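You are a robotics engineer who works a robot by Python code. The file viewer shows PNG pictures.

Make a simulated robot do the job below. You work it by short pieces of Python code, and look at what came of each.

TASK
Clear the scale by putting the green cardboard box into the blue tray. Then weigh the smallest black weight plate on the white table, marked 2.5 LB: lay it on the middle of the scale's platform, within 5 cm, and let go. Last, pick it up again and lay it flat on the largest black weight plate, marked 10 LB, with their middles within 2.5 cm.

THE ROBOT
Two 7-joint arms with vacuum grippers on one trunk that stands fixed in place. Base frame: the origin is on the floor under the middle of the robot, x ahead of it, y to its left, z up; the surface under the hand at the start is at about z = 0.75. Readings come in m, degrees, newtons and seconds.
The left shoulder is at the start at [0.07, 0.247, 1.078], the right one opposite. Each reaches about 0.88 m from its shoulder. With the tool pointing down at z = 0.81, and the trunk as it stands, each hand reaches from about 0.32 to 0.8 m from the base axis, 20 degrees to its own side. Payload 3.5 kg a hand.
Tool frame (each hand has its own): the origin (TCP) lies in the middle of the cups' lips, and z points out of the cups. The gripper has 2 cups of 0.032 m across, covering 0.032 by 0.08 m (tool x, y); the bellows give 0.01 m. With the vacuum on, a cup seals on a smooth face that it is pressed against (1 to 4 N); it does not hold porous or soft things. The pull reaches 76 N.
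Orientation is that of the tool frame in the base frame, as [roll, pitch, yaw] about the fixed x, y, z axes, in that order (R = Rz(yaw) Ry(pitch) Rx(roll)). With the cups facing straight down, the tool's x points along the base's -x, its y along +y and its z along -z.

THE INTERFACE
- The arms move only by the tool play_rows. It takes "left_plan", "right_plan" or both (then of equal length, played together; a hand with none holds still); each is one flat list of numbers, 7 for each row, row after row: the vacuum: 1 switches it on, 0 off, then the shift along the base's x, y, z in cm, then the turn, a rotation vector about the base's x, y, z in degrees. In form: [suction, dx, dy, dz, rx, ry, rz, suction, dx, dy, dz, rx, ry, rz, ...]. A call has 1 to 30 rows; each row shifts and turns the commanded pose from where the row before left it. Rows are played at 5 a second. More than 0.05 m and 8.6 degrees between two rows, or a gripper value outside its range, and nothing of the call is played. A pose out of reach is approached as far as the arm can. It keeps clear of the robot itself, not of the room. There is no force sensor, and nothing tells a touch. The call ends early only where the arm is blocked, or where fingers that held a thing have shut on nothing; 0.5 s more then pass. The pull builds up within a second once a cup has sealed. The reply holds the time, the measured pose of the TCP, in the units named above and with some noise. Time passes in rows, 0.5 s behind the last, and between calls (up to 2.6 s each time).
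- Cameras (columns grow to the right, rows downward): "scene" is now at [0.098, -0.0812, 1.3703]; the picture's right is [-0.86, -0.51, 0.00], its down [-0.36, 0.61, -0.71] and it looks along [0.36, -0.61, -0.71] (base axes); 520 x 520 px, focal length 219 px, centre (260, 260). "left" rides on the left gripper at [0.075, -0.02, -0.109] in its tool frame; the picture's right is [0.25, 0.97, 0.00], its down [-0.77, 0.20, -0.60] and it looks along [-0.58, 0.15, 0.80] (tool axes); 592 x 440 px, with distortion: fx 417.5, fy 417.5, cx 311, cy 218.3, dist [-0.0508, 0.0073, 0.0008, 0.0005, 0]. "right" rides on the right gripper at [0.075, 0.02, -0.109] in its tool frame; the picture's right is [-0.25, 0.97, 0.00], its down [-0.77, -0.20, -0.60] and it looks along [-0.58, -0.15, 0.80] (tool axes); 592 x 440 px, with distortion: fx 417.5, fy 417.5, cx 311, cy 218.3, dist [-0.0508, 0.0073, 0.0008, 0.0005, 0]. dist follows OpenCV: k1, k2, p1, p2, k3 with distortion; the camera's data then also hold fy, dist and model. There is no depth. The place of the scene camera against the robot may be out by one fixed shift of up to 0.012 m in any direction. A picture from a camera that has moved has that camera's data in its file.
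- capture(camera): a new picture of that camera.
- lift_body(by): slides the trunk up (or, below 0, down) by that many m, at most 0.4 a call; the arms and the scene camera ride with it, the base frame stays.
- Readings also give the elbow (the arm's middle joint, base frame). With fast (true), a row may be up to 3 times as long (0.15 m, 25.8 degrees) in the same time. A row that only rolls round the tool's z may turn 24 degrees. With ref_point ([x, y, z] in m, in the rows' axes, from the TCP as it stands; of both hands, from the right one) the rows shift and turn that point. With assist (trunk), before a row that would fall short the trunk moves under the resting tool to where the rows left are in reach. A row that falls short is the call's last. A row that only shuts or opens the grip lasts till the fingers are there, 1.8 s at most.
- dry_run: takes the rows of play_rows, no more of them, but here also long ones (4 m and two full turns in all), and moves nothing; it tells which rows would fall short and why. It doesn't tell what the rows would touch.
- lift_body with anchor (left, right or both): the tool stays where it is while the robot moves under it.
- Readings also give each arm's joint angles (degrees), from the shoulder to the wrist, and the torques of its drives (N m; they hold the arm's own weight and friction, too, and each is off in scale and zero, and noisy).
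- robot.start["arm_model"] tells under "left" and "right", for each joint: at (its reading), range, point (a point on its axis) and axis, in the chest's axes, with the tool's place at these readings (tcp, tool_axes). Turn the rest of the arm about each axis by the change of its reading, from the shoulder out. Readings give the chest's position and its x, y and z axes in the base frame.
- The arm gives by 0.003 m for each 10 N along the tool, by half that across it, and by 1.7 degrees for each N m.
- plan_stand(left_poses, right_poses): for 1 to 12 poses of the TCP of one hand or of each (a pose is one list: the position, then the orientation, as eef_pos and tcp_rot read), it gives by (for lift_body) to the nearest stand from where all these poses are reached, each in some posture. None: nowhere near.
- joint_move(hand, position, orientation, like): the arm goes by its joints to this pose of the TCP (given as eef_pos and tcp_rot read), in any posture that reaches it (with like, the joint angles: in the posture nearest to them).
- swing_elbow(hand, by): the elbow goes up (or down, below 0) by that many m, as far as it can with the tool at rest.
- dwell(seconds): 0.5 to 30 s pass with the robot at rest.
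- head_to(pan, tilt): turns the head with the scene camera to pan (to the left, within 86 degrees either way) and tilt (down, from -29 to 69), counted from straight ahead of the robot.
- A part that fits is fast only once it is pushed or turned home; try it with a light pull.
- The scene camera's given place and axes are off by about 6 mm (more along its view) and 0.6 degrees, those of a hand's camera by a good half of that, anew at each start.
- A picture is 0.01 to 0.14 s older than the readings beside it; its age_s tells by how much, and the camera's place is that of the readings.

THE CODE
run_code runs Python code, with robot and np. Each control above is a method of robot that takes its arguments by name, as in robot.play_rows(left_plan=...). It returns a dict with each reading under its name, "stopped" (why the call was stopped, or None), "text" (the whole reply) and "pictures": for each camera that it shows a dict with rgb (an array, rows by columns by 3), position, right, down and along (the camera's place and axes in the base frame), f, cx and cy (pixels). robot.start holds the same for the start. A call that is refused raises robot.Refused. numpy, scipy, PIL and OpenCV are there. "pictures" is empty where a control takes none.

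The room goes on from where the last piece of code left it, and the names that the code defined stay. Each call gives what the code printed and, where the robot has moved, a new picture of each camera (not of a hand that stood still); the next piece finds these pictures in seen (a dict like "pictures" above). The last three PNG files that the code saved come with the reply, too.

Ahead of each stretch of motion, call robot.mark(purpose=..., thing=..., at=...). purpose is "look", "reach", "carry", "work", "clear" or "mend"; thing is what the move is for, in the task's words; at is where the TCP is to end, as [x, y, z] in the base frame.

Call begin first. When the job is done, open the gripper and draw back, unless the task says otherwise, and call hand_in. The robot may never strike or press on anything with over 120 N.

Request:
begin()

```text
The code runs in /workdir/runs/start0.
clock: 0.0
left_eef_pos: [0.5295, -0.0139, 1.0859]
left_tcp_rot: [-180.0, 0.0, 179.9]
left_joint angles: [146.7, -9.1, 43.9, 77.9, 43.2, -65.4, 1.5]
left_joint torques: [17.72, 7.97, 3.88, -5.86, -0.14, -0.12, 0.02]
left_elbow: [0.2804, 0.1688, 1.3583]
right_eef_pos: [0.1958, -0.6231, 1.026]
right_tcp_rot: [179.9, 0.0, -179.9]
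right_joint angles: [142.4, 13.6, -99.1, 113.3, -58.6, -42.3, -53.6]
right_joint torques: [8.19, -13.59, -3.49, -3.3, 0.07, -0.06, -0.14]
right_elbow: [0.274, -0.3594, 1.3525]
trunk travel left (down, up): [-0.574, 0.266]
chest position: [0.0003, 0.0002, 1.0785]
chest axes: [[1.0, -0.0002, -0.0001], [0.0002, 1.0, 0.0002], [0.0001, -0.0002, 1.0]]
head pan, tilt: [-59.4, 45.0]
at 0 s; pictures: scene, right, left
```

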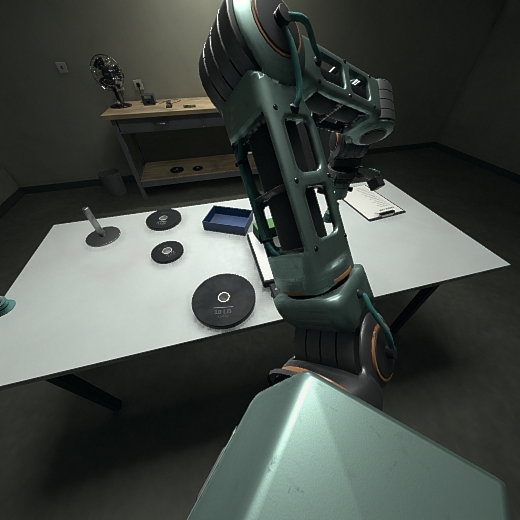

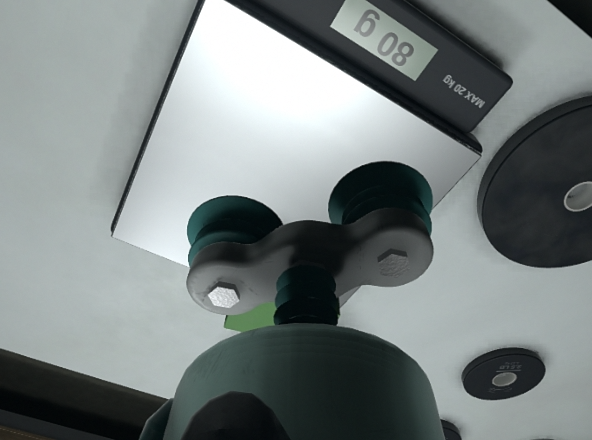

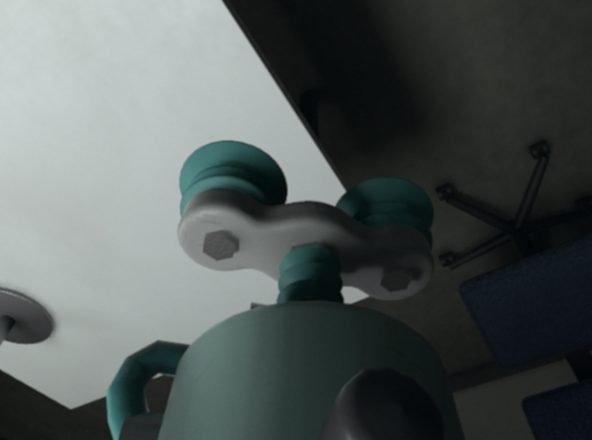

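```python
import cv2
from PIL import Image
print(robot.start.keys())
print(robot.start['arm_model'])
P=robot.start['pictures']
for k,v in P.items():
    print(k,{a:b for a,b in v.items() if a!='rgb'})
def save(p,name,box=None,s=3):
    im=Image.fromarray(p['rgb'])
    if box: im=im.crop(box)
    im=im.resize((int(im.width*s),int(im.height*s)),Image.BICUBIC); im.save(name)
save(P['scene'],'a.png',(60,160,330,360),5)
save(P['right'],'b.png',None,2)
print([m for m in dir(robot) if not m.startswith('_')])
```

```text
dict_keys(['stopped', 'text', 'clock', 'left_eef_pos', 'left_tcp_rot', 'left_joint angles', 'left_joint torques', 'left_elbow', 'right_eef_pos', 'right_tcp_rot', 'right_joint angles', 'right_joint torques', 'right_elbow', 'trunk travel left (down, up)', 'chest position', 'chest axes', 'head pan, tilt', 'pictures', 'arm_model'])
{'left': {'at': [146.71, -9.12, 43.88, 77.87, 43.16, -65.39, 1.55], 'range': [[-66.0, 170.0], [-23.0, 147.0], [-147.0, 147.0], [2.0, 144.0], [-84.0, 84.0], [-115.0, 115.0], [-172.0, 172.0]], 'point': [[0.0699, 0.1744, 0.0], [0.0699, 0.247, 0.0], [0.1279, 0.23, 0.0885], [0.2803, 0.1691, 0.2798], [0.4581, -0.0111, 0.2305], [0.5287, -0.0131, 0.1981], [0.5288, -0.0131, 0.1431]], 'axis': [[0.0, -1.0, 0.0002], [-0.836, 0.0001, 0.5487], [-0.5418, 0.1584, -0.8254], [0.6422, 0.7116, -0.2849], [0.4157, -0.011, 0.9094], [-0.0278, -0.9996, 0.0006], [-0.0006, 0.0006, 1.0]], 'slides': [False, False, False, False, False, False, False], 'tcp': [0.5288, -0.0132, 0.0081], 'tool_axes': [[-1.0, 0.0008, -0.0006], [0.0008, 1.0, -0.0006], [0.0006, -0.0006, -1.0]]}, 'right': {'at': [142.43, 13.62, -99.09, 113.25, -58.62, -42.3, -53.61], 'range': [[-66.0, 170.0], [-23.0, 147.0], [-147.0, 147.0], [2.0, 144.0], [-84.0, 84.0], [-115.0, 115.0], [-172.0, 172.0]], 'point':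 [[0.0699, -0.174, 0.0001], [0.0699, -0.2465, 0.0001], [0.1334, -0.2717, 0.0827], [0.2732, -0.3604, 0.2727], [0.1641, -0.5809, 0.195], [0.1952, -0.623, 0.1376], [0.1952, -0.623, 0.0826]], 'axis': [[0.0, -1.0, 0.0002], [0.7927, -0.0001, -0.6096], [0.5924, -0.2353, 0.7705], [0.7601, -0.1537, -0.6314], [-0.4389, 0.5951, -0.6732], [-0.8049, -0.5934, 0.0002], [0.0, -0.0004, -1.0]], 'slides': [False, False, False, False, False, False, False], 'tcp': [0.1952, -0.623, -0.0524], 'tool_axes': [[-1.0, -0.0001, 0.0], [-0.0001, 1.0, -0.0004], [0.0, -0.0004, -1.0]]}}
scene {'position': array([ 0.098 , -0.0812,  1.3703]), 'right': array([-0.8608, -0.5089,  0.    ]), 'down': array([-0.3601,  0.609 , -0.7067]), 'along': array([ 0.3597, -0.6083, -0.7075]), 'f': 219.1, 'cx': 260.0, 'cy': 260.0, 'age_s': 0.094}
right {'position': array([ 0.1199, -0.6038,  1.1327]), 'right': array([ 2.518e-01,  9.678e-01, -1.000e-04]), 'down': array([ 0.7712, -0.2006,  0.6041]), 'along': array([ 0.5847, -0.1521, -0.7969]), 'f': 417.5, 'cx': 311.0, 'cy': 218.3, 'fy': 417.5, 'dist': array([-0.0508,  0.0073,  0.0008,  0.0005,  0.    ]), 'model': 'radial', 'age_s': 0.113}
left {'position': array([ 0.4553, -0.0343,  1.1971]), 'right': array([-0.2514,  0.9678,  0.0011]), 'down': array([0.7711, 0.1996, 0.6046]), 'along': array([ 0.5849,  0.1529, -0.7965]), 'f': 417.5, 'cx': 311.0, 'cy': 218.3, 'fy': 417.5, 'dist': array([-0.0508,  0.0073,  0.0008,  0.0005,  0.    ]), 'model': 'radial', 'age_s': 0.081}
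['Refused', 'start']
at 0 s; pictures: a.png, b.png
```

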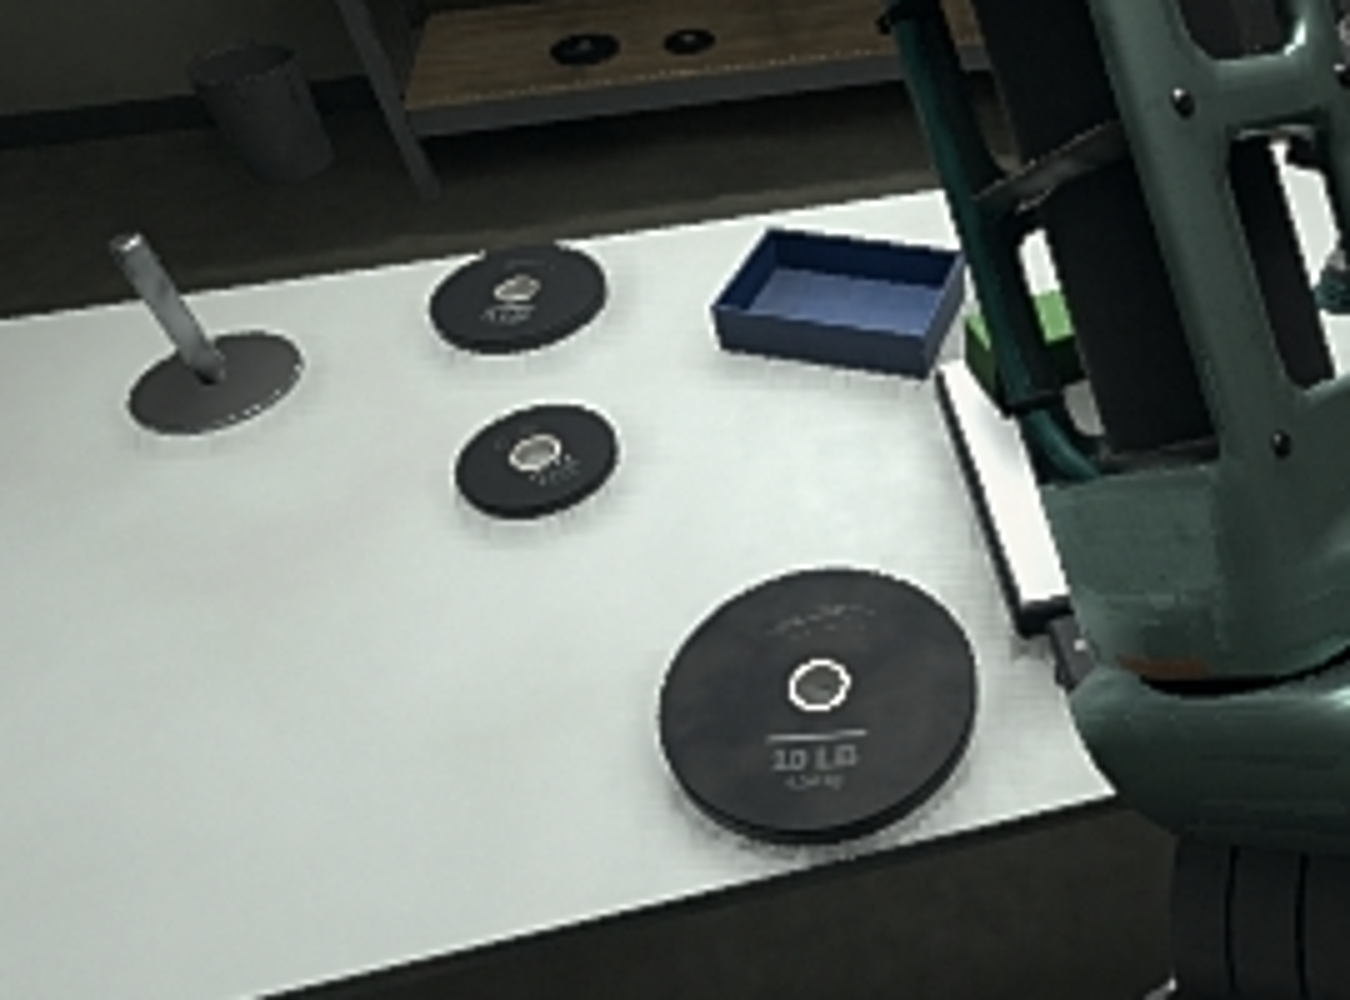

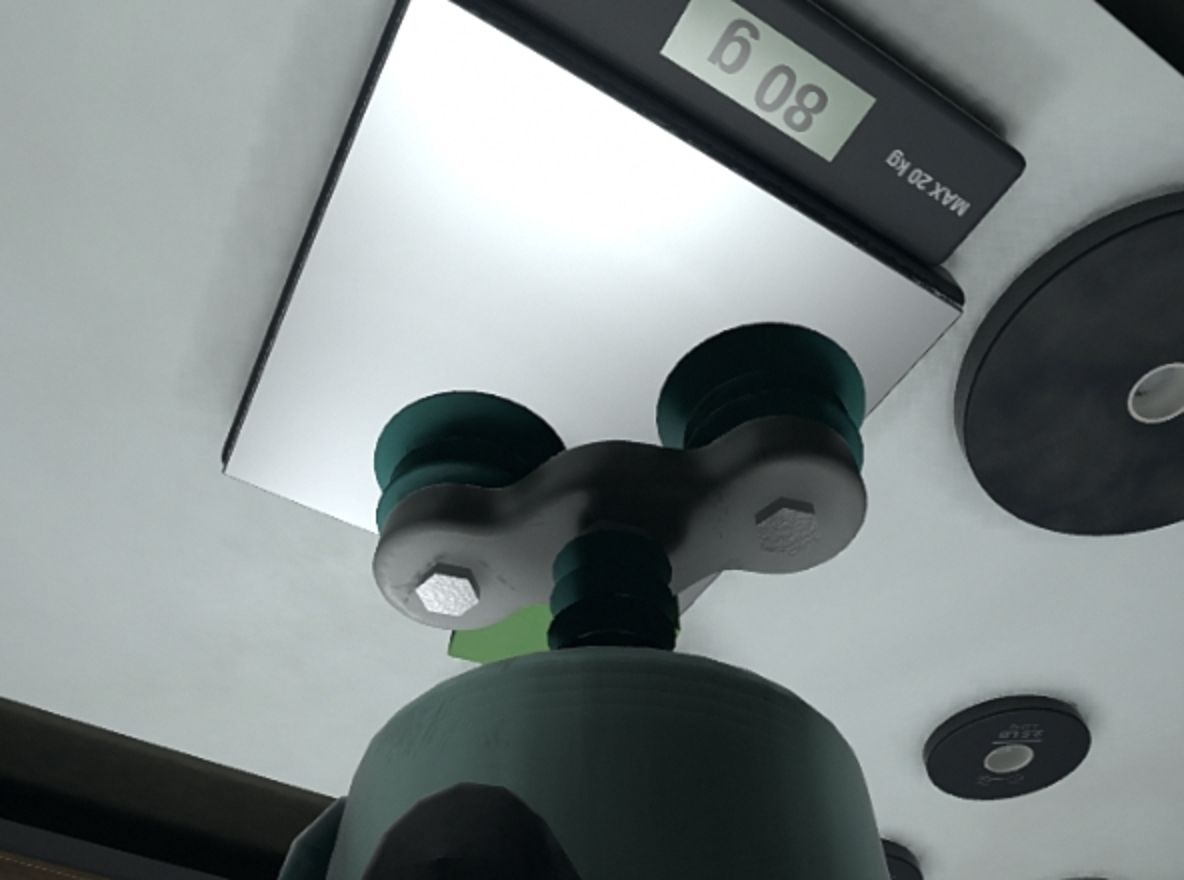

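```python
np.set_printoptions(precision=4,suppress=True)
def ray(p,u,v):
    fx=p['f'];fy=p.get('fy',fx)
    if 'dist' in p:
        K=np.array([[fx,0,p['cx']],[0,fy,p['cy']],[0,0,1]])
        x,y=cv2.undistortPoints(np.array([[[u,v]]],float),K,np.array(p['dist'],float)).ravel()
    else: x=(u-p['cx'])/fx;y=(v-p['cy'])/fy
    d=np.array(p['along'])+x*np.array(p['right'])+y*np.array(p['down'])
    return np.array(p['position']),d/np.linalg.norm(d)
def onz(p,u,v,z):
    o,d=ray(p,u,v);return o+d*(z-o[2])/d[2]
def proj(p,X):
    X=np.atleast_2d(X)-p['position']
    c=np.stack([X@p['right'],X@p['down'],X@p['along']],1)
    fx=p['f'];fy=p.get('fy',fx)
    K=np.array([[fx,0,p['cx']],[0,fy,p['cy']],[0,0,1]])
    return cv2.projectPoints(c,np.zeros(3),np.zeros(3),K,np.array(p.get('dist',np.zeros(5)),float))[0].reshape(-1,2)
def tri(*obs):
    A=np.zeros((3,3));b=np.zeros(3);R=[]
    for p,u,v in obs:
        o,d=ray(p,u,v);M=np.eye(3)-np.outer(d,d);A+=M;b+=M@o;R.append((o,M))
    X=np.linalg.solve(A,b)
    return X,[round(float(np.linalg.norm(M@(X-o))),4) for o,M in R]
S0=P['scene'];R0=P['right']
sc=lambda x,y:(60+x/5-.5,160+y/5-.5)
print('small',tri((S0,*sc(535,452)),(R0,1008/2,758/2)))
print('big',tri((S0,*sc(819,685)),(R0,1166/2,392/2)))
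print('scale corner',tri((S0,*sc(1024,603)),(R0,962/2,311/2)))
for z in (.78,.79,.8):
    print(z,[onz(R0,u/2,v/2,z) for u,v in [(962,311),(224,470)]],[onz(S0,*sc(u,v),z) for u,v in [(1024,603),(941,367)]])
print('tray',[onz(S0,*sc(u,v),.75) for u,v in [(721,349),(925,378)]])
for z in (.79,.8,.81):print(z,[onz(S0,*sc(u,v),z) for u,v in [(712,307),(922,340),(966,250),(770,229)]])
for z in (.83,.84,.85):print('box',z,[onz(S0,*sc(u,v),z) for u,v in [(966,315),(1058,292),(1048,343)]],onz(R0,448/2,655/2,z))
save(P['scene'],'a.png',(230,190,300,260),14)
save(P['right'],'b.png',(200,260,400,360),6)
```

```text
small (array([ 0.766 , -0.4579,  0.7685]), [0.0035, 0.0035])
big (array([ 0.4221, -0.3873,  0.7744]), [0.0033, 0.0033])
scale corner (array([ 0.331 , -0.4997,  0.7981]), [0.0033, 0.0033])
0.78 [array([ 0.3465, -0.4942,  0.78  ]), array([ 0.3456, -0.8901,  0.78  ])] [array([ 0.3348, -0.5111,  0.78  ]), array([ 0.5288, -0.7048,  0.78  ])]
0.79 [array([ 0.3401, -0.4973,  0.79  ]), array([ 0.3392, -0.882 ,  0.79  ])] [array([ 0.3307, -0.5038,  0.79  ]), array([ 0.5215, -0.6942,  0.79  ])]
0.8 [array([ 0.3336, -0.5005,  0.8   ]), array([ 0.3328, -0.8739,  0.8   ])] [array([ 0.3267, -0.4965,  0.8   ]), array([ 0.5142, -0.6837,  0.8   ])]
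tray [array([ 0.7416, -0.655 ,  0.75  ]), array([ 0.5545, -0.7157,  0.75  ])]
0.79 [array([ 0.749 , -0.6621,  0.79  ]), array([ 0.5567, -0.7179,  0.79  ]), array([ 0.6003, -0.8609,  0.79  ]), array([ 0.7889, -0.794 ,  0.79  ])]
0.8 [array([ 0.7378, -0.6521,  0.8   ]), array([ 0.5488, -0.7069,  0.8   ]), array([ 0.5916, -0.8474,  0.8   ]), array([ 0.777 , -0.7817,  0.8   ])]
0.81 [array([ 0.7266, -0.6421,  0.81  ]), array([ 0.5409, -0.696 ,  0.81  ]), array([ 0.583, -0.834,  0.81 ]), array([ 0.7651, -0.7694,  0.81  ])]
box 0.83 [array([ 0.5125, -0.7219,  0.83  ]), array([ 0.4621, -0.791 ,  0.83  ]), array([ 0.4343, -0.7229,  0.83  ])] [ 0.4684 -0.7972  0.83  ]
box 0.84 [array([ 0.5049, -0.7101,  0.84  ]), array([ 0.4554, -0.7779,  0.84  ]), array([ 0.4281, -0.711 ,  0.84  ])] [ 0.4569 -0.7908  0.84  ]
box 0.85 [array([ 0.4972, -0.6982,  0.85  ]), array([ 0.4486, -0.7648,  0.85  ]), array([ 0.4219, -0.6992,  0.85  ])] [ 0.4454 -0.7844  0.85  ]
at 0 s; pictures: a.png, b.png
```

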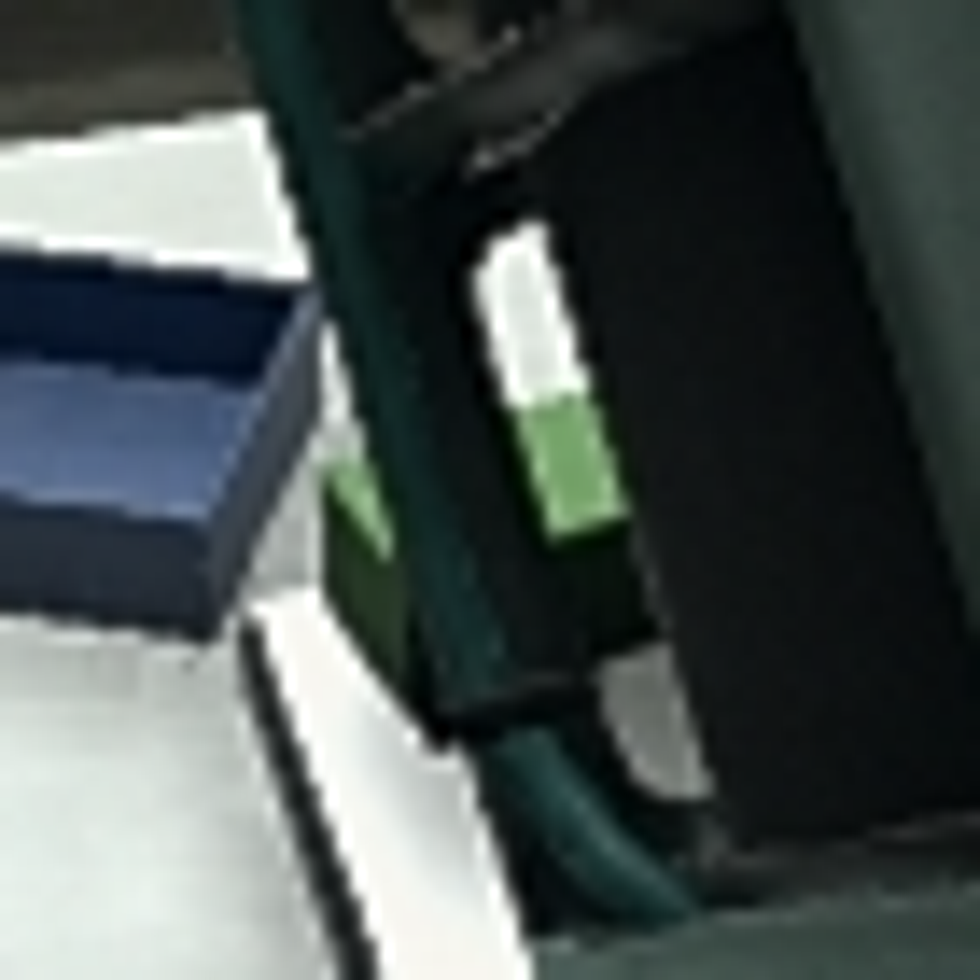

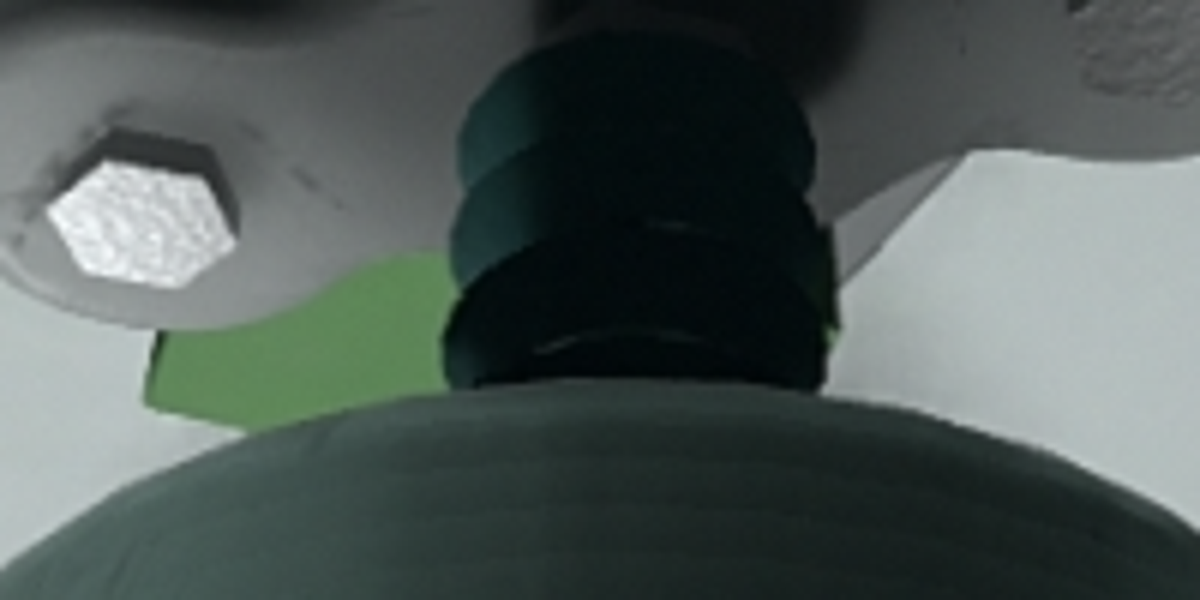

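```python
from scipy.spatial.transform import Rotation as Ro
from scipy.optimize import least_squares
def ps(pos,rot):
    try:
        r=robot.plan_stand(right_poses=[list(map(float,pos))+list(map(float,rot))]);return r['text']
    except robot.Refused as e: return 'REF '+str(e)
for pos,yaw in [([.445,-.728,.845],149),([.664,-.747,.8],149),([.61,-.735,.8],149),([.59,-.71,.8],149),([.766,-.458,.765],163),([.728,-.446,.765],163),([.72,-.444,.765],163)]:
    print(pos,np.hypot(pos[0]-.07,pos[1]+.247).round(3),ps(pos,[180,0,yaw]))
def edge_fit(p,box,z,thr):
    g=cv2.cvtColor(p['rgb'],cv2.COLOR_RGB2GRAY)[box[1]:box[3],box[0]:box[2]]
    s=6;g=cv2.resize(g,None,fx=s,fy=s,interpolation=cv2.INTER_CUBIC)
    cs,_=cv2.findContours((g<thr).astype(np.uint8),cv2.RETR_EXTERNAL,cv2.CHAIN_APPROX_NONE)
    c=max(cs,key=cv2.contourArea)[::5,0]
    c=(c+.5)/s-.5+box[:2]
    X=np.array([onz(p,u,v,z) for u,v in c])
    r=least_squares(lambda q:np.hypot(X[:,0]-q[0],X[:,1]-q[1])-q[2],[*X[:,:2].mean(0),.07])
    return r.x,r.fun.std()
print(edge_fit(S0,(145,236,190,270),.76,110))
print(edge_fit(R0,(455,340,555,405),.76,90))
print(edge_fit(S0,(186,268,258,330),.765,110))
print(edge_fit(S0,(140,210,188,235),.76,110))
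```

```text
[0.445, -0.728, 0.845] 0.61 by: 0.0
[0.664, -0.747, 0.8] 0.776 by: None
[0.61, -0.735, 0.8] 0.728 by: None
[0.59, -0.71, 0.8] 0.696 by: None
[0.766, -0.458, 0.765] 0.727 by: None
[0.728, -0.446, 0.765] 0.687 by: None
[0.72, -0.444, 0.765] 0.679 by: None
(array([ 0.7614, -0.4551,  0.0666]), np.float64(0.0022168494418167545))
(array([ 0.7752, -0.4572,  0.0718]), np.float64(0.0036960158901430448))
(array([ 0.4174, -0.3845,  0.1084]), np.float64(0.0031812331626403525))
(array([ 0.9546, -0.6095,  0.0871]), np.float64(0.004413127537791218))
at 0 s; pictures: scene
```

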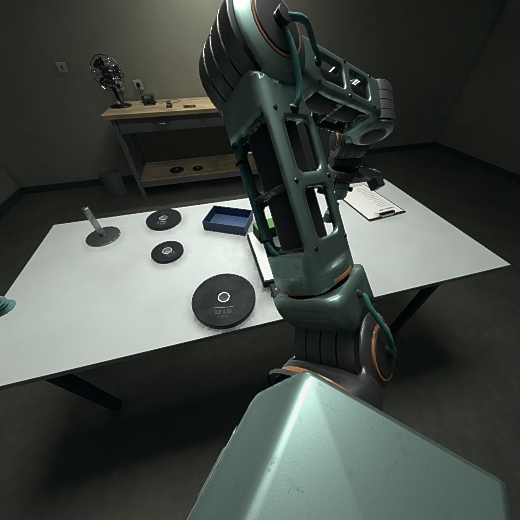

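```python
AM=robot.start['arm_model']['right']
def fk(q,all=False):
    T=np.eye(4);pts=[]
    for i in range(7):
        a=np.array(AM['axis'][i]);a=a/np.linalg.norm(a);p=np.array(AM['point'][i])
        pts.append(T[:3,:3]@p+T[:3,3])
        R=Ro.from_rotvec(a*np.radians(q[i]-AM['at'][i])).as_matrix()
        M=np.eye(4);M[:3,:3]=R;M[:3,3]=p-R@p;T=T@M
    pos=T[:3,:3]@np.array(AM['tcp'])+T[:3,3];R=T[:3,:3]@np.array(AM['tool_axes']).T
    return (pos,R,pts) if all else (pos,R)
from scipy.optimize import minimize
lo,hi=np.array(AM['range']).T
for name,t in (('plate',[.766,-.458]),('tray',[.664,-.747])):
  d=np.array(t)-[.07,-.247];d/=np.linalg.norm(d)
  for z in (-.32,-.25,-.19,-.1):
    best=None
    for k in range(6):
        q0=lo+(hi-lo)*np.random.rand(7)
        def con(x):
            p,R=fk(x*60);return [p[2]-z,(p[0]-.07)*d[1]-(p[1]+.247)*d[0],R[0,2],R[1,2]]
        r=minimize(lambda x:-(fk(x*60)[0][:2]-[.07,-.247])@d,q0/60,bounds=list(zip(lo/60,hi/60)),constraints=[{'type':'eq','fun':con},{'type':'ineq','fun':lambda x:-fk(x*60)[1][2,2]}],method='SLSQP')
        if r.success and (best is None or r.fun<best.fun):best=r
    if best is not None: print(name,z,-best.fun,best.x*60)
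cur=np.array(robot.start['right_eef_pos'])
for t in ([.728,-.446,.765],[.61,-.735,.8]):
    dd=(np.array(t)-cur)*100
    print(robot.dry_run(right_plan=[0,*map(float,dd),0,0,-17])['text'])
```

```text
plate -0.32 0.6813497183061988 [ 83.892   16.8149   1.805   10.2942   0.071  -73.874   68.9936]
plate -0.25 0.6910204570215137 [ 89.9772  16.9055   0.0354  10.2657   0.0914 -79.7267  23.3224]
plate -0.19 -0.27736299336191533 [  70.9818  145.0371  -87.3854  144.      -82.1227  -15.8355 -172.    ]
plate -0.1 0.4545822990204407 [ -35.0008  138.9979 -147.      101.5142   68.0103  -34.6366 -144.7545]
tray -0.32 0.25037027873316636 [161.6343  85.8835   0.1628 142.7385  75.5852  11.9502 -10.118 ]
right hand would fall short: row 1 (row 1: the arm is stretched; short by 0.006 m and 0.0 degrees; the last pose is in reach with the trunk moved by -0.05 m; with assist the robot looks for a place from which the rows are in reach)
right hand would fall short: row 1 (row 1: the arm is stretched; short by 0.047 m and 2.0 degrees; no clear posture reaches the last pose from here; with assist the robot looks for a place from which the rows are in reach)
at 0 s; pictures: scene
```

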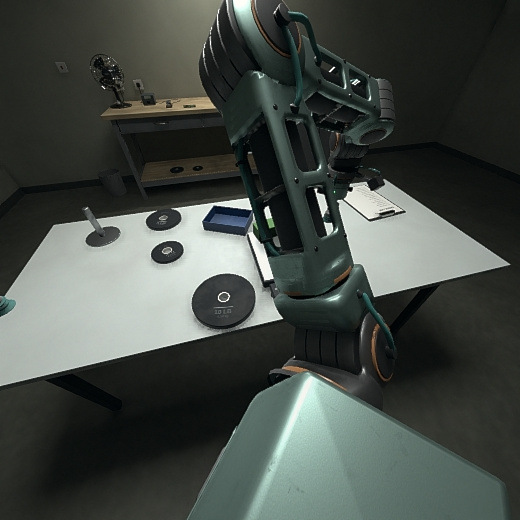

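```python
from scipy.spatial.transform import Slerp
def Rt(yaw,lean=0,az=0):
    # tool down with the given yaw; tool z leaned by `lean` deg toward azimuth az
    a=np.radians(az);ax=np.array([np.sin(a),-np.cos(a),0])
    return Ro.from_rotvec(ax*np.radians(lean))*Ro.from_euler('xyz',[180,0,yaw],degrees=True)
print(Rt(149,10,-40).as_matrix()[:,2])
cmd={'p':np.array(robot.start['right_eef_pos']),'R':Rt(180)}
def rows_for(wps,R1,vac,step=.04,rstep=7,blend=.04,r0=0.,r1=1.,nmin=2):
    pts=[cmd['p']]+[np.array(w,float) for w in wps];path=[pts[0]]
    for i in range(1,len(pts)-1):
        a,b,c=pts[i-1:i+2];la=np.linalg.norm(b-a);lc=np.linalg.norm(c-b)
        s=b+(a-b)/la*min(blend,la*.5);e=b+(c-b)/lc*min(blend,lc*.5)
        path+=[(1-t)**2*s+2*t*(1-t)*b+t*t*e for t in np.linspace(0,1,12)]
    path=np.array(path+[pts[-1]]);L=np.r_[0,np.cumsum(np.linalg.norm(np.diff(path,axis=0),axis=1))]
    sl=Slerp([0,1],Ro.concatenate([cmd['R'],R1]))
    for n in range(nmin,61):
        v=np.minimum(1,np.minimum(np.arange(n)+.7,n-np.arange(n)-.5)/3.);u=np.r_[0,np.cumsum(v)]/v.sum()
        Pp=np.stack([np.interp(u*L[-1],L,path[:,k]) for k in range(3)],1)
        Rr=sl(np.clip((u-r0)/(r1-r0),0,1))
        dp=np.diff(Pp,axis=0);dr=np.degrees((Rr[1:]*Rr[:-1].inv()).as_rotvec())
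        if np.linalg.norm(dp,axis=1).max()<=step and np.linalg.norm(dr,axis=1).max()<=rstep:break
    return np.c_[np.full(n,vac),dp*100,dr]
def show(r):
    print(r['stopped'],'| t',r['clock'],'pos',r['right_eef_pos'],'rot',r['right_tcp_rot'],'\n q',r['right_joint angles'],'\n tau',r['right_joint torques'],'elbow',r['right_elbow'],'chest',r['chest position'])
def play(rows):
    global last
    rows=np.array(rows,float).reshape(-1,7)
    last=robot.play_rows(right_plan=[float(x) for x in rows.ravel()])
    for w in rows:
        cmd['p']=cmd['p']+w[1:4]/100;cmd['R']=Ro.from_rotvec(np.radians(w[4:]))*cmd['R']
    show(last);print(' cmd',cmd['p'],cmd['R'].as_euler('xyz',degrees=True),len(rows),'rows');return last
def dry(rows): print(robot.dry_run(right_plan=[float(x) for x in np.ravel(rows)])['text'])
rw=rows_for([[.44,-.725,1.03]],Rt(149),0);dry(rw)
robot.mark(purpose='reach',thing='green cardboard box',at=[.44,-.725,.845])
r=play(rw)
```

```text
[ 0.133  -0.1116 -0.9848]
every row is in reach
None | t 2.5 pos [0.4414, -0.7262, 1.0306] rot [179.9, 0.0, 149.0] 
 q [142.3, 35.5, -54.0, 57.0, -41.1, -69.8, 9.8] 
 tau [13.93, -20.61, -0.33, -4.57, -0.04, -0.05, -0.17] elbow [0.2522, -0.4741, 1.2851] chest [0.0004, 0.0002, 1.0785]
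 cmd [ 0.44  -0.725  1.03 ] [180.  -0. 149.] 10 rows
at 2 s; pictures: scene, right
```

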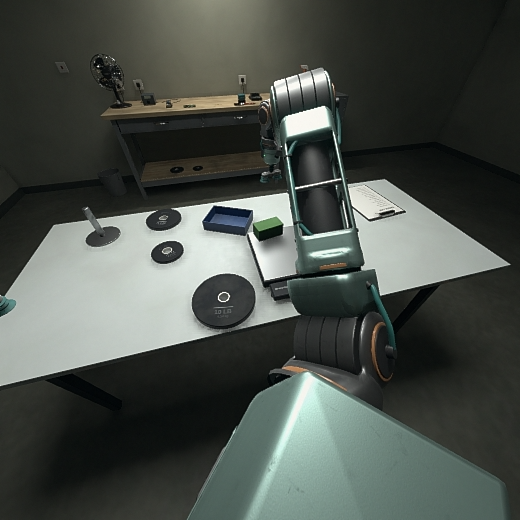

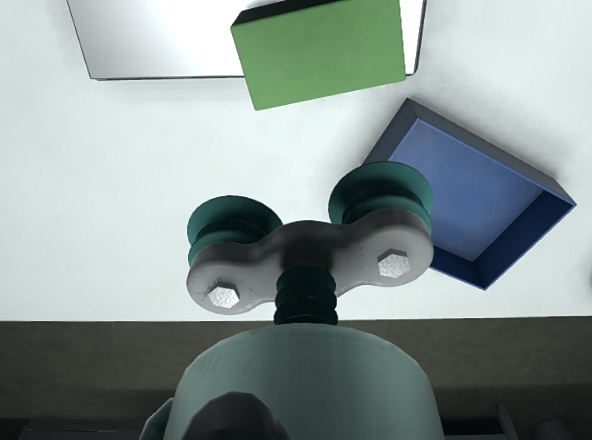

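```python
S1=seen['scene'];R1=seen['right']
save(R1,'a.png',(60,0,460,140),4)
save(R1,'b.png',(352,80,592,300),5)
save(S1,'c.png',(195,195,305,295),12)
```

```text
at 2 s; pictures: a.png, b.png, c.png
```

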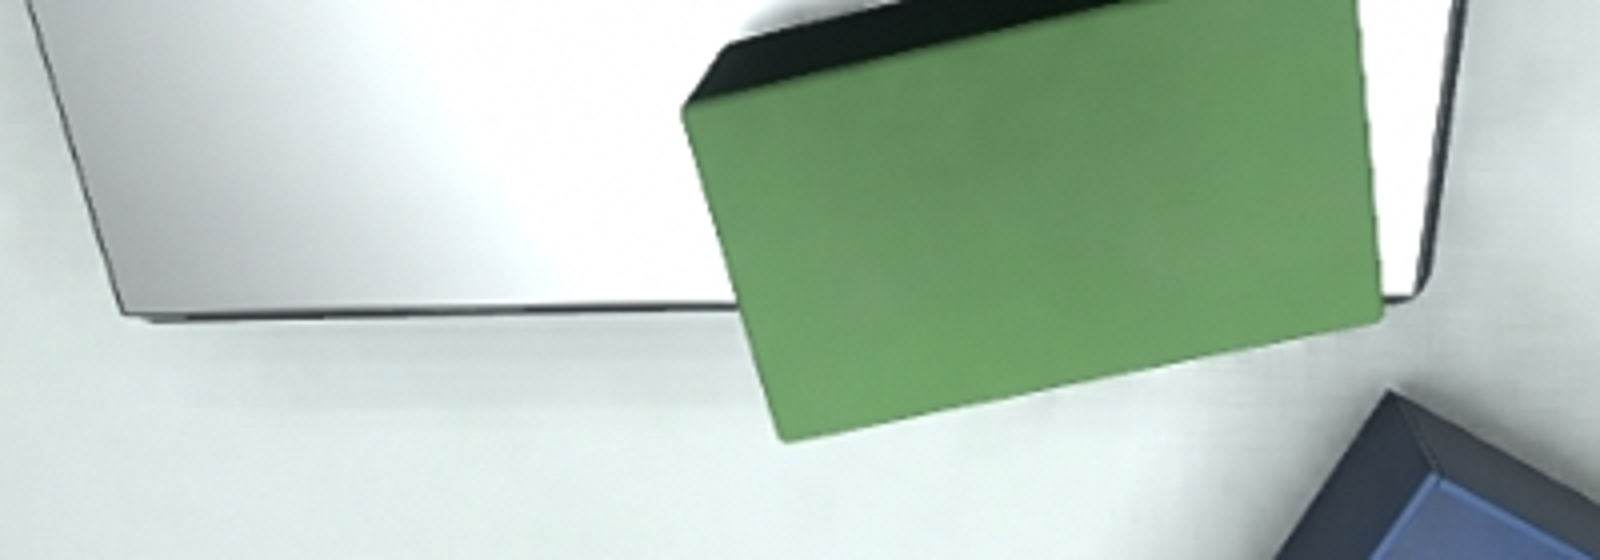

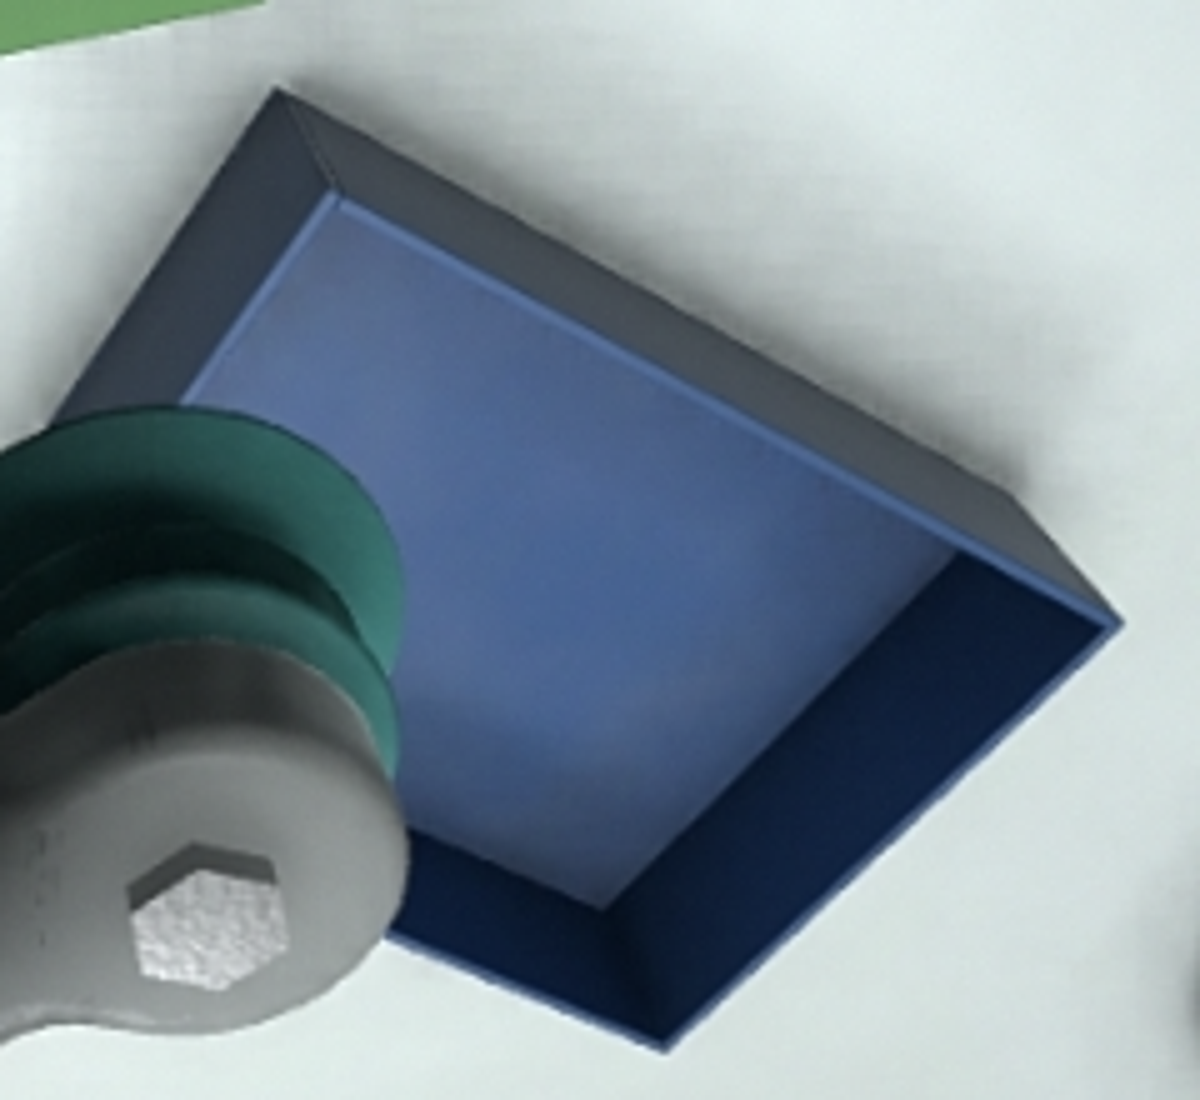

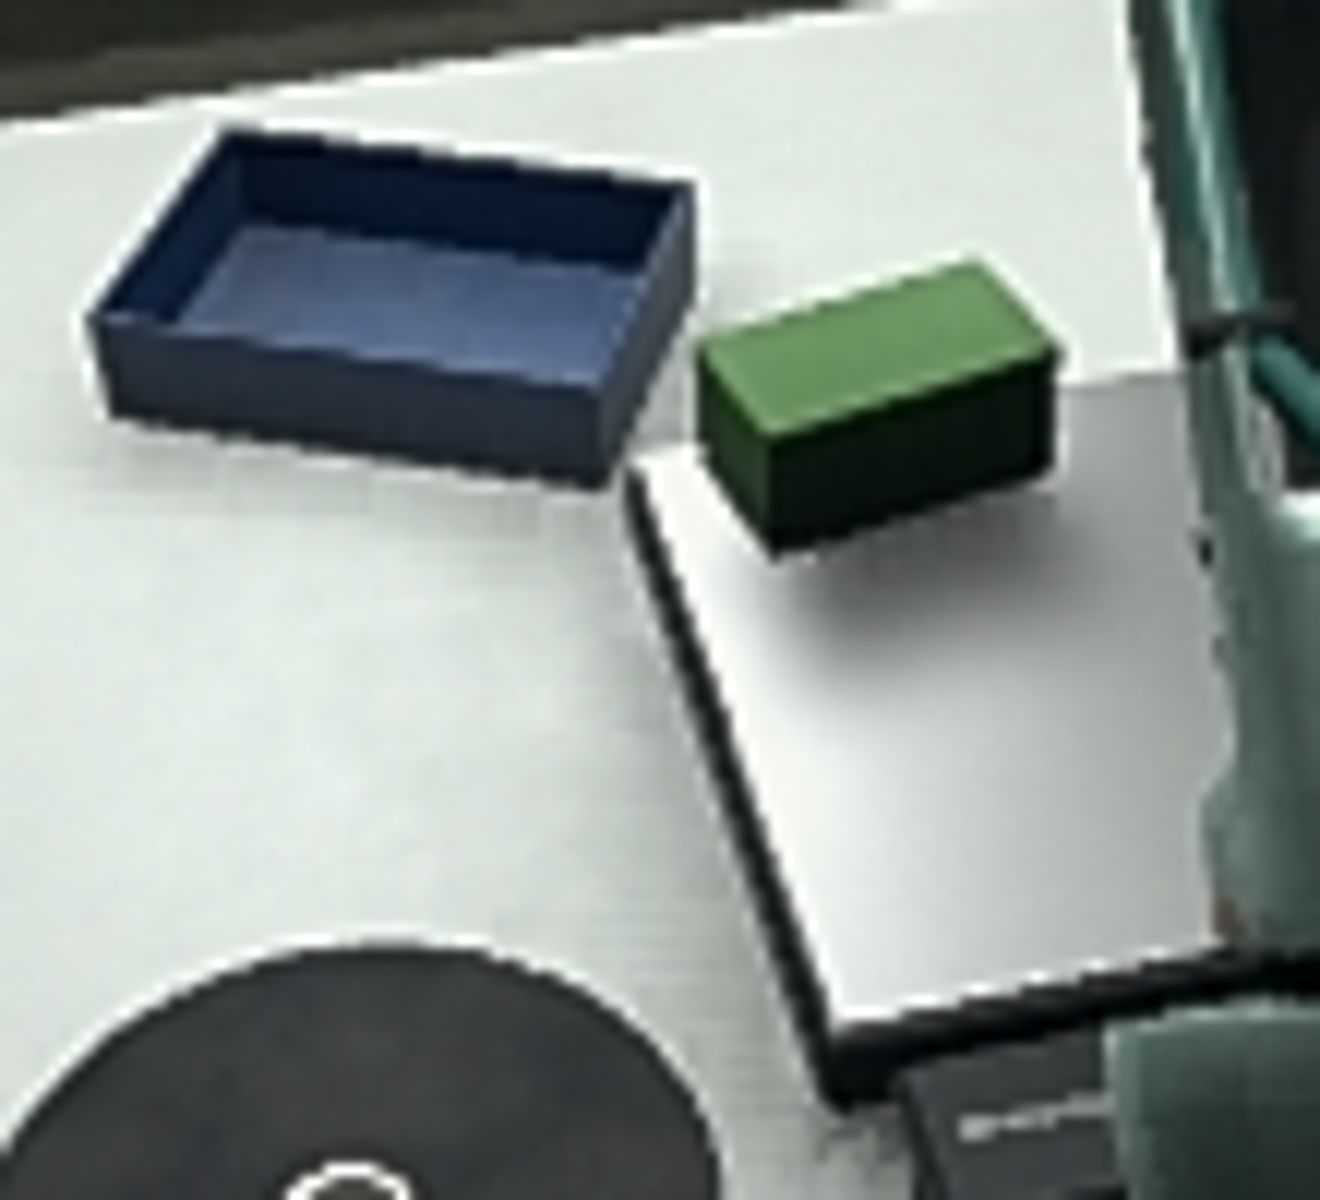

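```python
def cv(box,s): return lambda x,y:(box[0]+x/s-.5,box[1]+y/s-.5)
a=cv((60,0),4);b=cv((352,80),5);c=cv((195,195),12);r0=cv((0,0),2);r0z=cv((200,260),6)
obs={
'box_far_r':[(R1,*a(781,445)),(S1,*c(975,256)),(R0,*r0z(143,406))],
'box_far_l':[(R1,*a(1385,319)),(S1,*c(697,342))],
'box_near_r':[(R1,*a(681,107)),(S1,*c(1064,346))],
'box_near_r_bot':[(R1,*a(727,42)),(S1,*c(1054,466))],
'scB':[(R1,*a(122,315)),(R0,*r0(223,471))],
'scC':[(R1,*a(1414,296)),(S1,*c(634,462))],
'scA':[(R0,*r0(962,311)),(S1,*c(836,1027))],
'tr_near':[(R1,*b(334,190)),(S1,*c(596,392))],
'tr_near_bot':[(R1,*b(277,86)),(S1,*c(601,492))],
'tr_left':[(R1,*b(1126,622)),(S1,*c(86,316))],
'tr_left_bot':[(R1,*b(1010,491)),(S1,*c(110,417))],
'tr_far':[(R1,*b(667,1054)),(S1,*c(226,125))],
'tr_far_in':[(R1,*b(603,910)),(S1,*c(247,222))],
}
for k,v in obs.items():print(k,*tri(*v))
print(tri(obs['box_far_r'][0],obs['box_far_r'][2]))
```

```text
box_far_r [ 0.4399 -0.7837  0.8533] [0.0018, 0.0026, 0.0013]
box_far_l [ 0.4993 -0.6948  0.8504] [0.0033, 0.0033]
box_near_r [ 0.3905 -0.7533  0.8506] [0.0028, 0.0028]
box_near_r_bot [ 0.3903 -0.7524  0.8007] [0.0032, 0.0032]
scB [ 0.3346 -0.8786  0.7969] [0.0009, 0.0009]
scC [ 0.5246 -0.6919  0.7909] [0.0024, 0.0024]
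scA [ 0.3314 -0.4999  0.7972] [0.0029, 0.0029]
tr_near [ 0.5546 -0.712   0.7982] [0.0033, 0.0033]
tr_near_bot [ 0.5542 -0.7121  0.7514] [0.0023, 0.0023]
tr_left [ 0.7431 -0.6535  0.8004] [0.003, 0.003]
tr_left_bot [ 0.7423 -0.6538  0.7524] [0.0019, 0.0019]
tr_far [ 0.7845 -0.7862  0.8007] [0.0033, 0.0033]
tr_far_in [ 0.7809 -0.7853  0.7553] [0.0028, 0.0028]
(array([ 0.4419, -0.784 ,  0.8525]), [0.0006, 0.0006])
at 2 s; pictures: none, as the robot has not moved
```

```python
r=robot.lift_body(by=-0.10);show(r);cmd['p'][2]-=.10
```

```text
None | t 4.3 pos [0.4407, -0.7275, 0.9318] rot [179.8, 0.2, 149.1] 
 q [142.1, 35.6, -54.4, 56.5, -42.7, -69.6, 10.9] 
 tau [12.82, -20.0, -0.43, -4.23, -0.02, 0.02, -0.2] elbow [0.2556, -0.4711, 1.1866] chest [-0.0007, -0.0009, 0.9795]
at 4 s; pictures: scene, right, left
```

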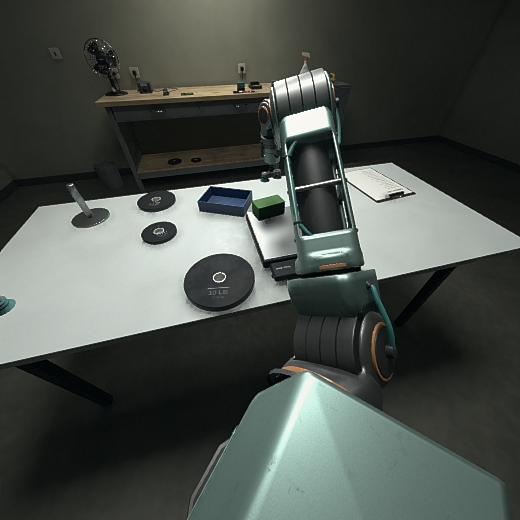

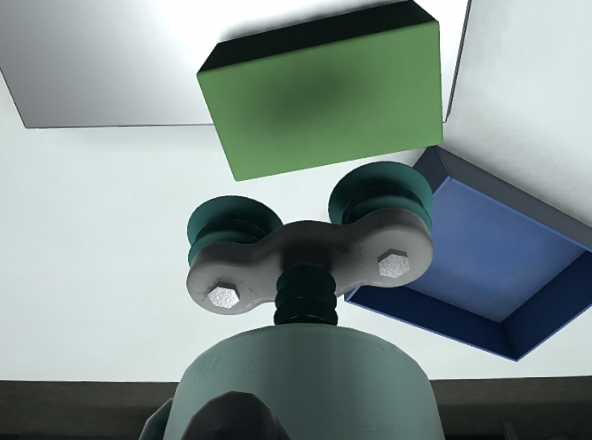

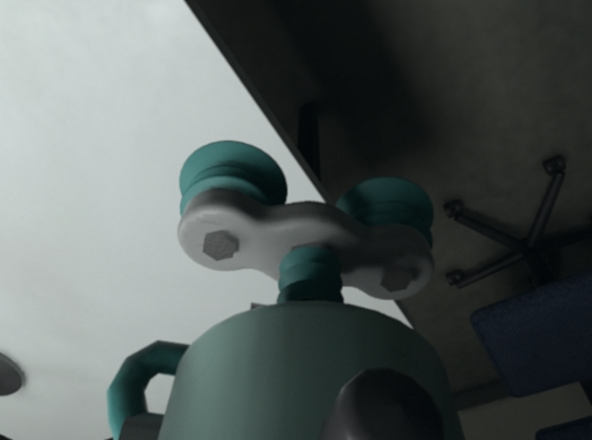

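```python
S2=seen['scene'];R2=seen['right'];rd2=r
def tool(r): return np.array(r['right_eef_pos']),Ro.from_euler('xyz',r['right_tcp_rot'],degrees=True)
def overlay(p,pts,name,box=(0,0,592,440),s=2):
    im=np.array(Image.fromarray(p['rgb']).crop(box).resize((int((box[2]-box[0])*s),int((box[3]-box[1])*s)),Image.BICUBIC))
    for u,v in proj(p,np.array(pts)):
        cv2.circle(im,(int(round((u+.5-box[0])*s)),int(round((v+.5-box[1])*s))),2,(255,0,0),-1)
    Image.fromarray(im).save(name)
th=np.linspace(0,2*np.pi,40,endpoint=False)
circ=lambda c,r:np.array(c)+np.c_[r*np.cos(th),r*np.sin(th),0*th]
cups=np.r_[circ([0,.024,0],.016),circ([0,-.024,0],.016)]
tp,tR=tool(r)
print('cam in tool',tR.inv().apply(R2['position']-tp))
overlay(R2,tp+tR.apply(cups),'a.png',(170,0,470,260),4)
save(R2,'b.png',(332,130,592,380),4)
save(S2,'c.png',(130,175,300,315),7)
```

```text
cam in tool [ 0.077   0.0203 -0.1078]
at 4 s; pictures: a.png, b.png, c.png
```

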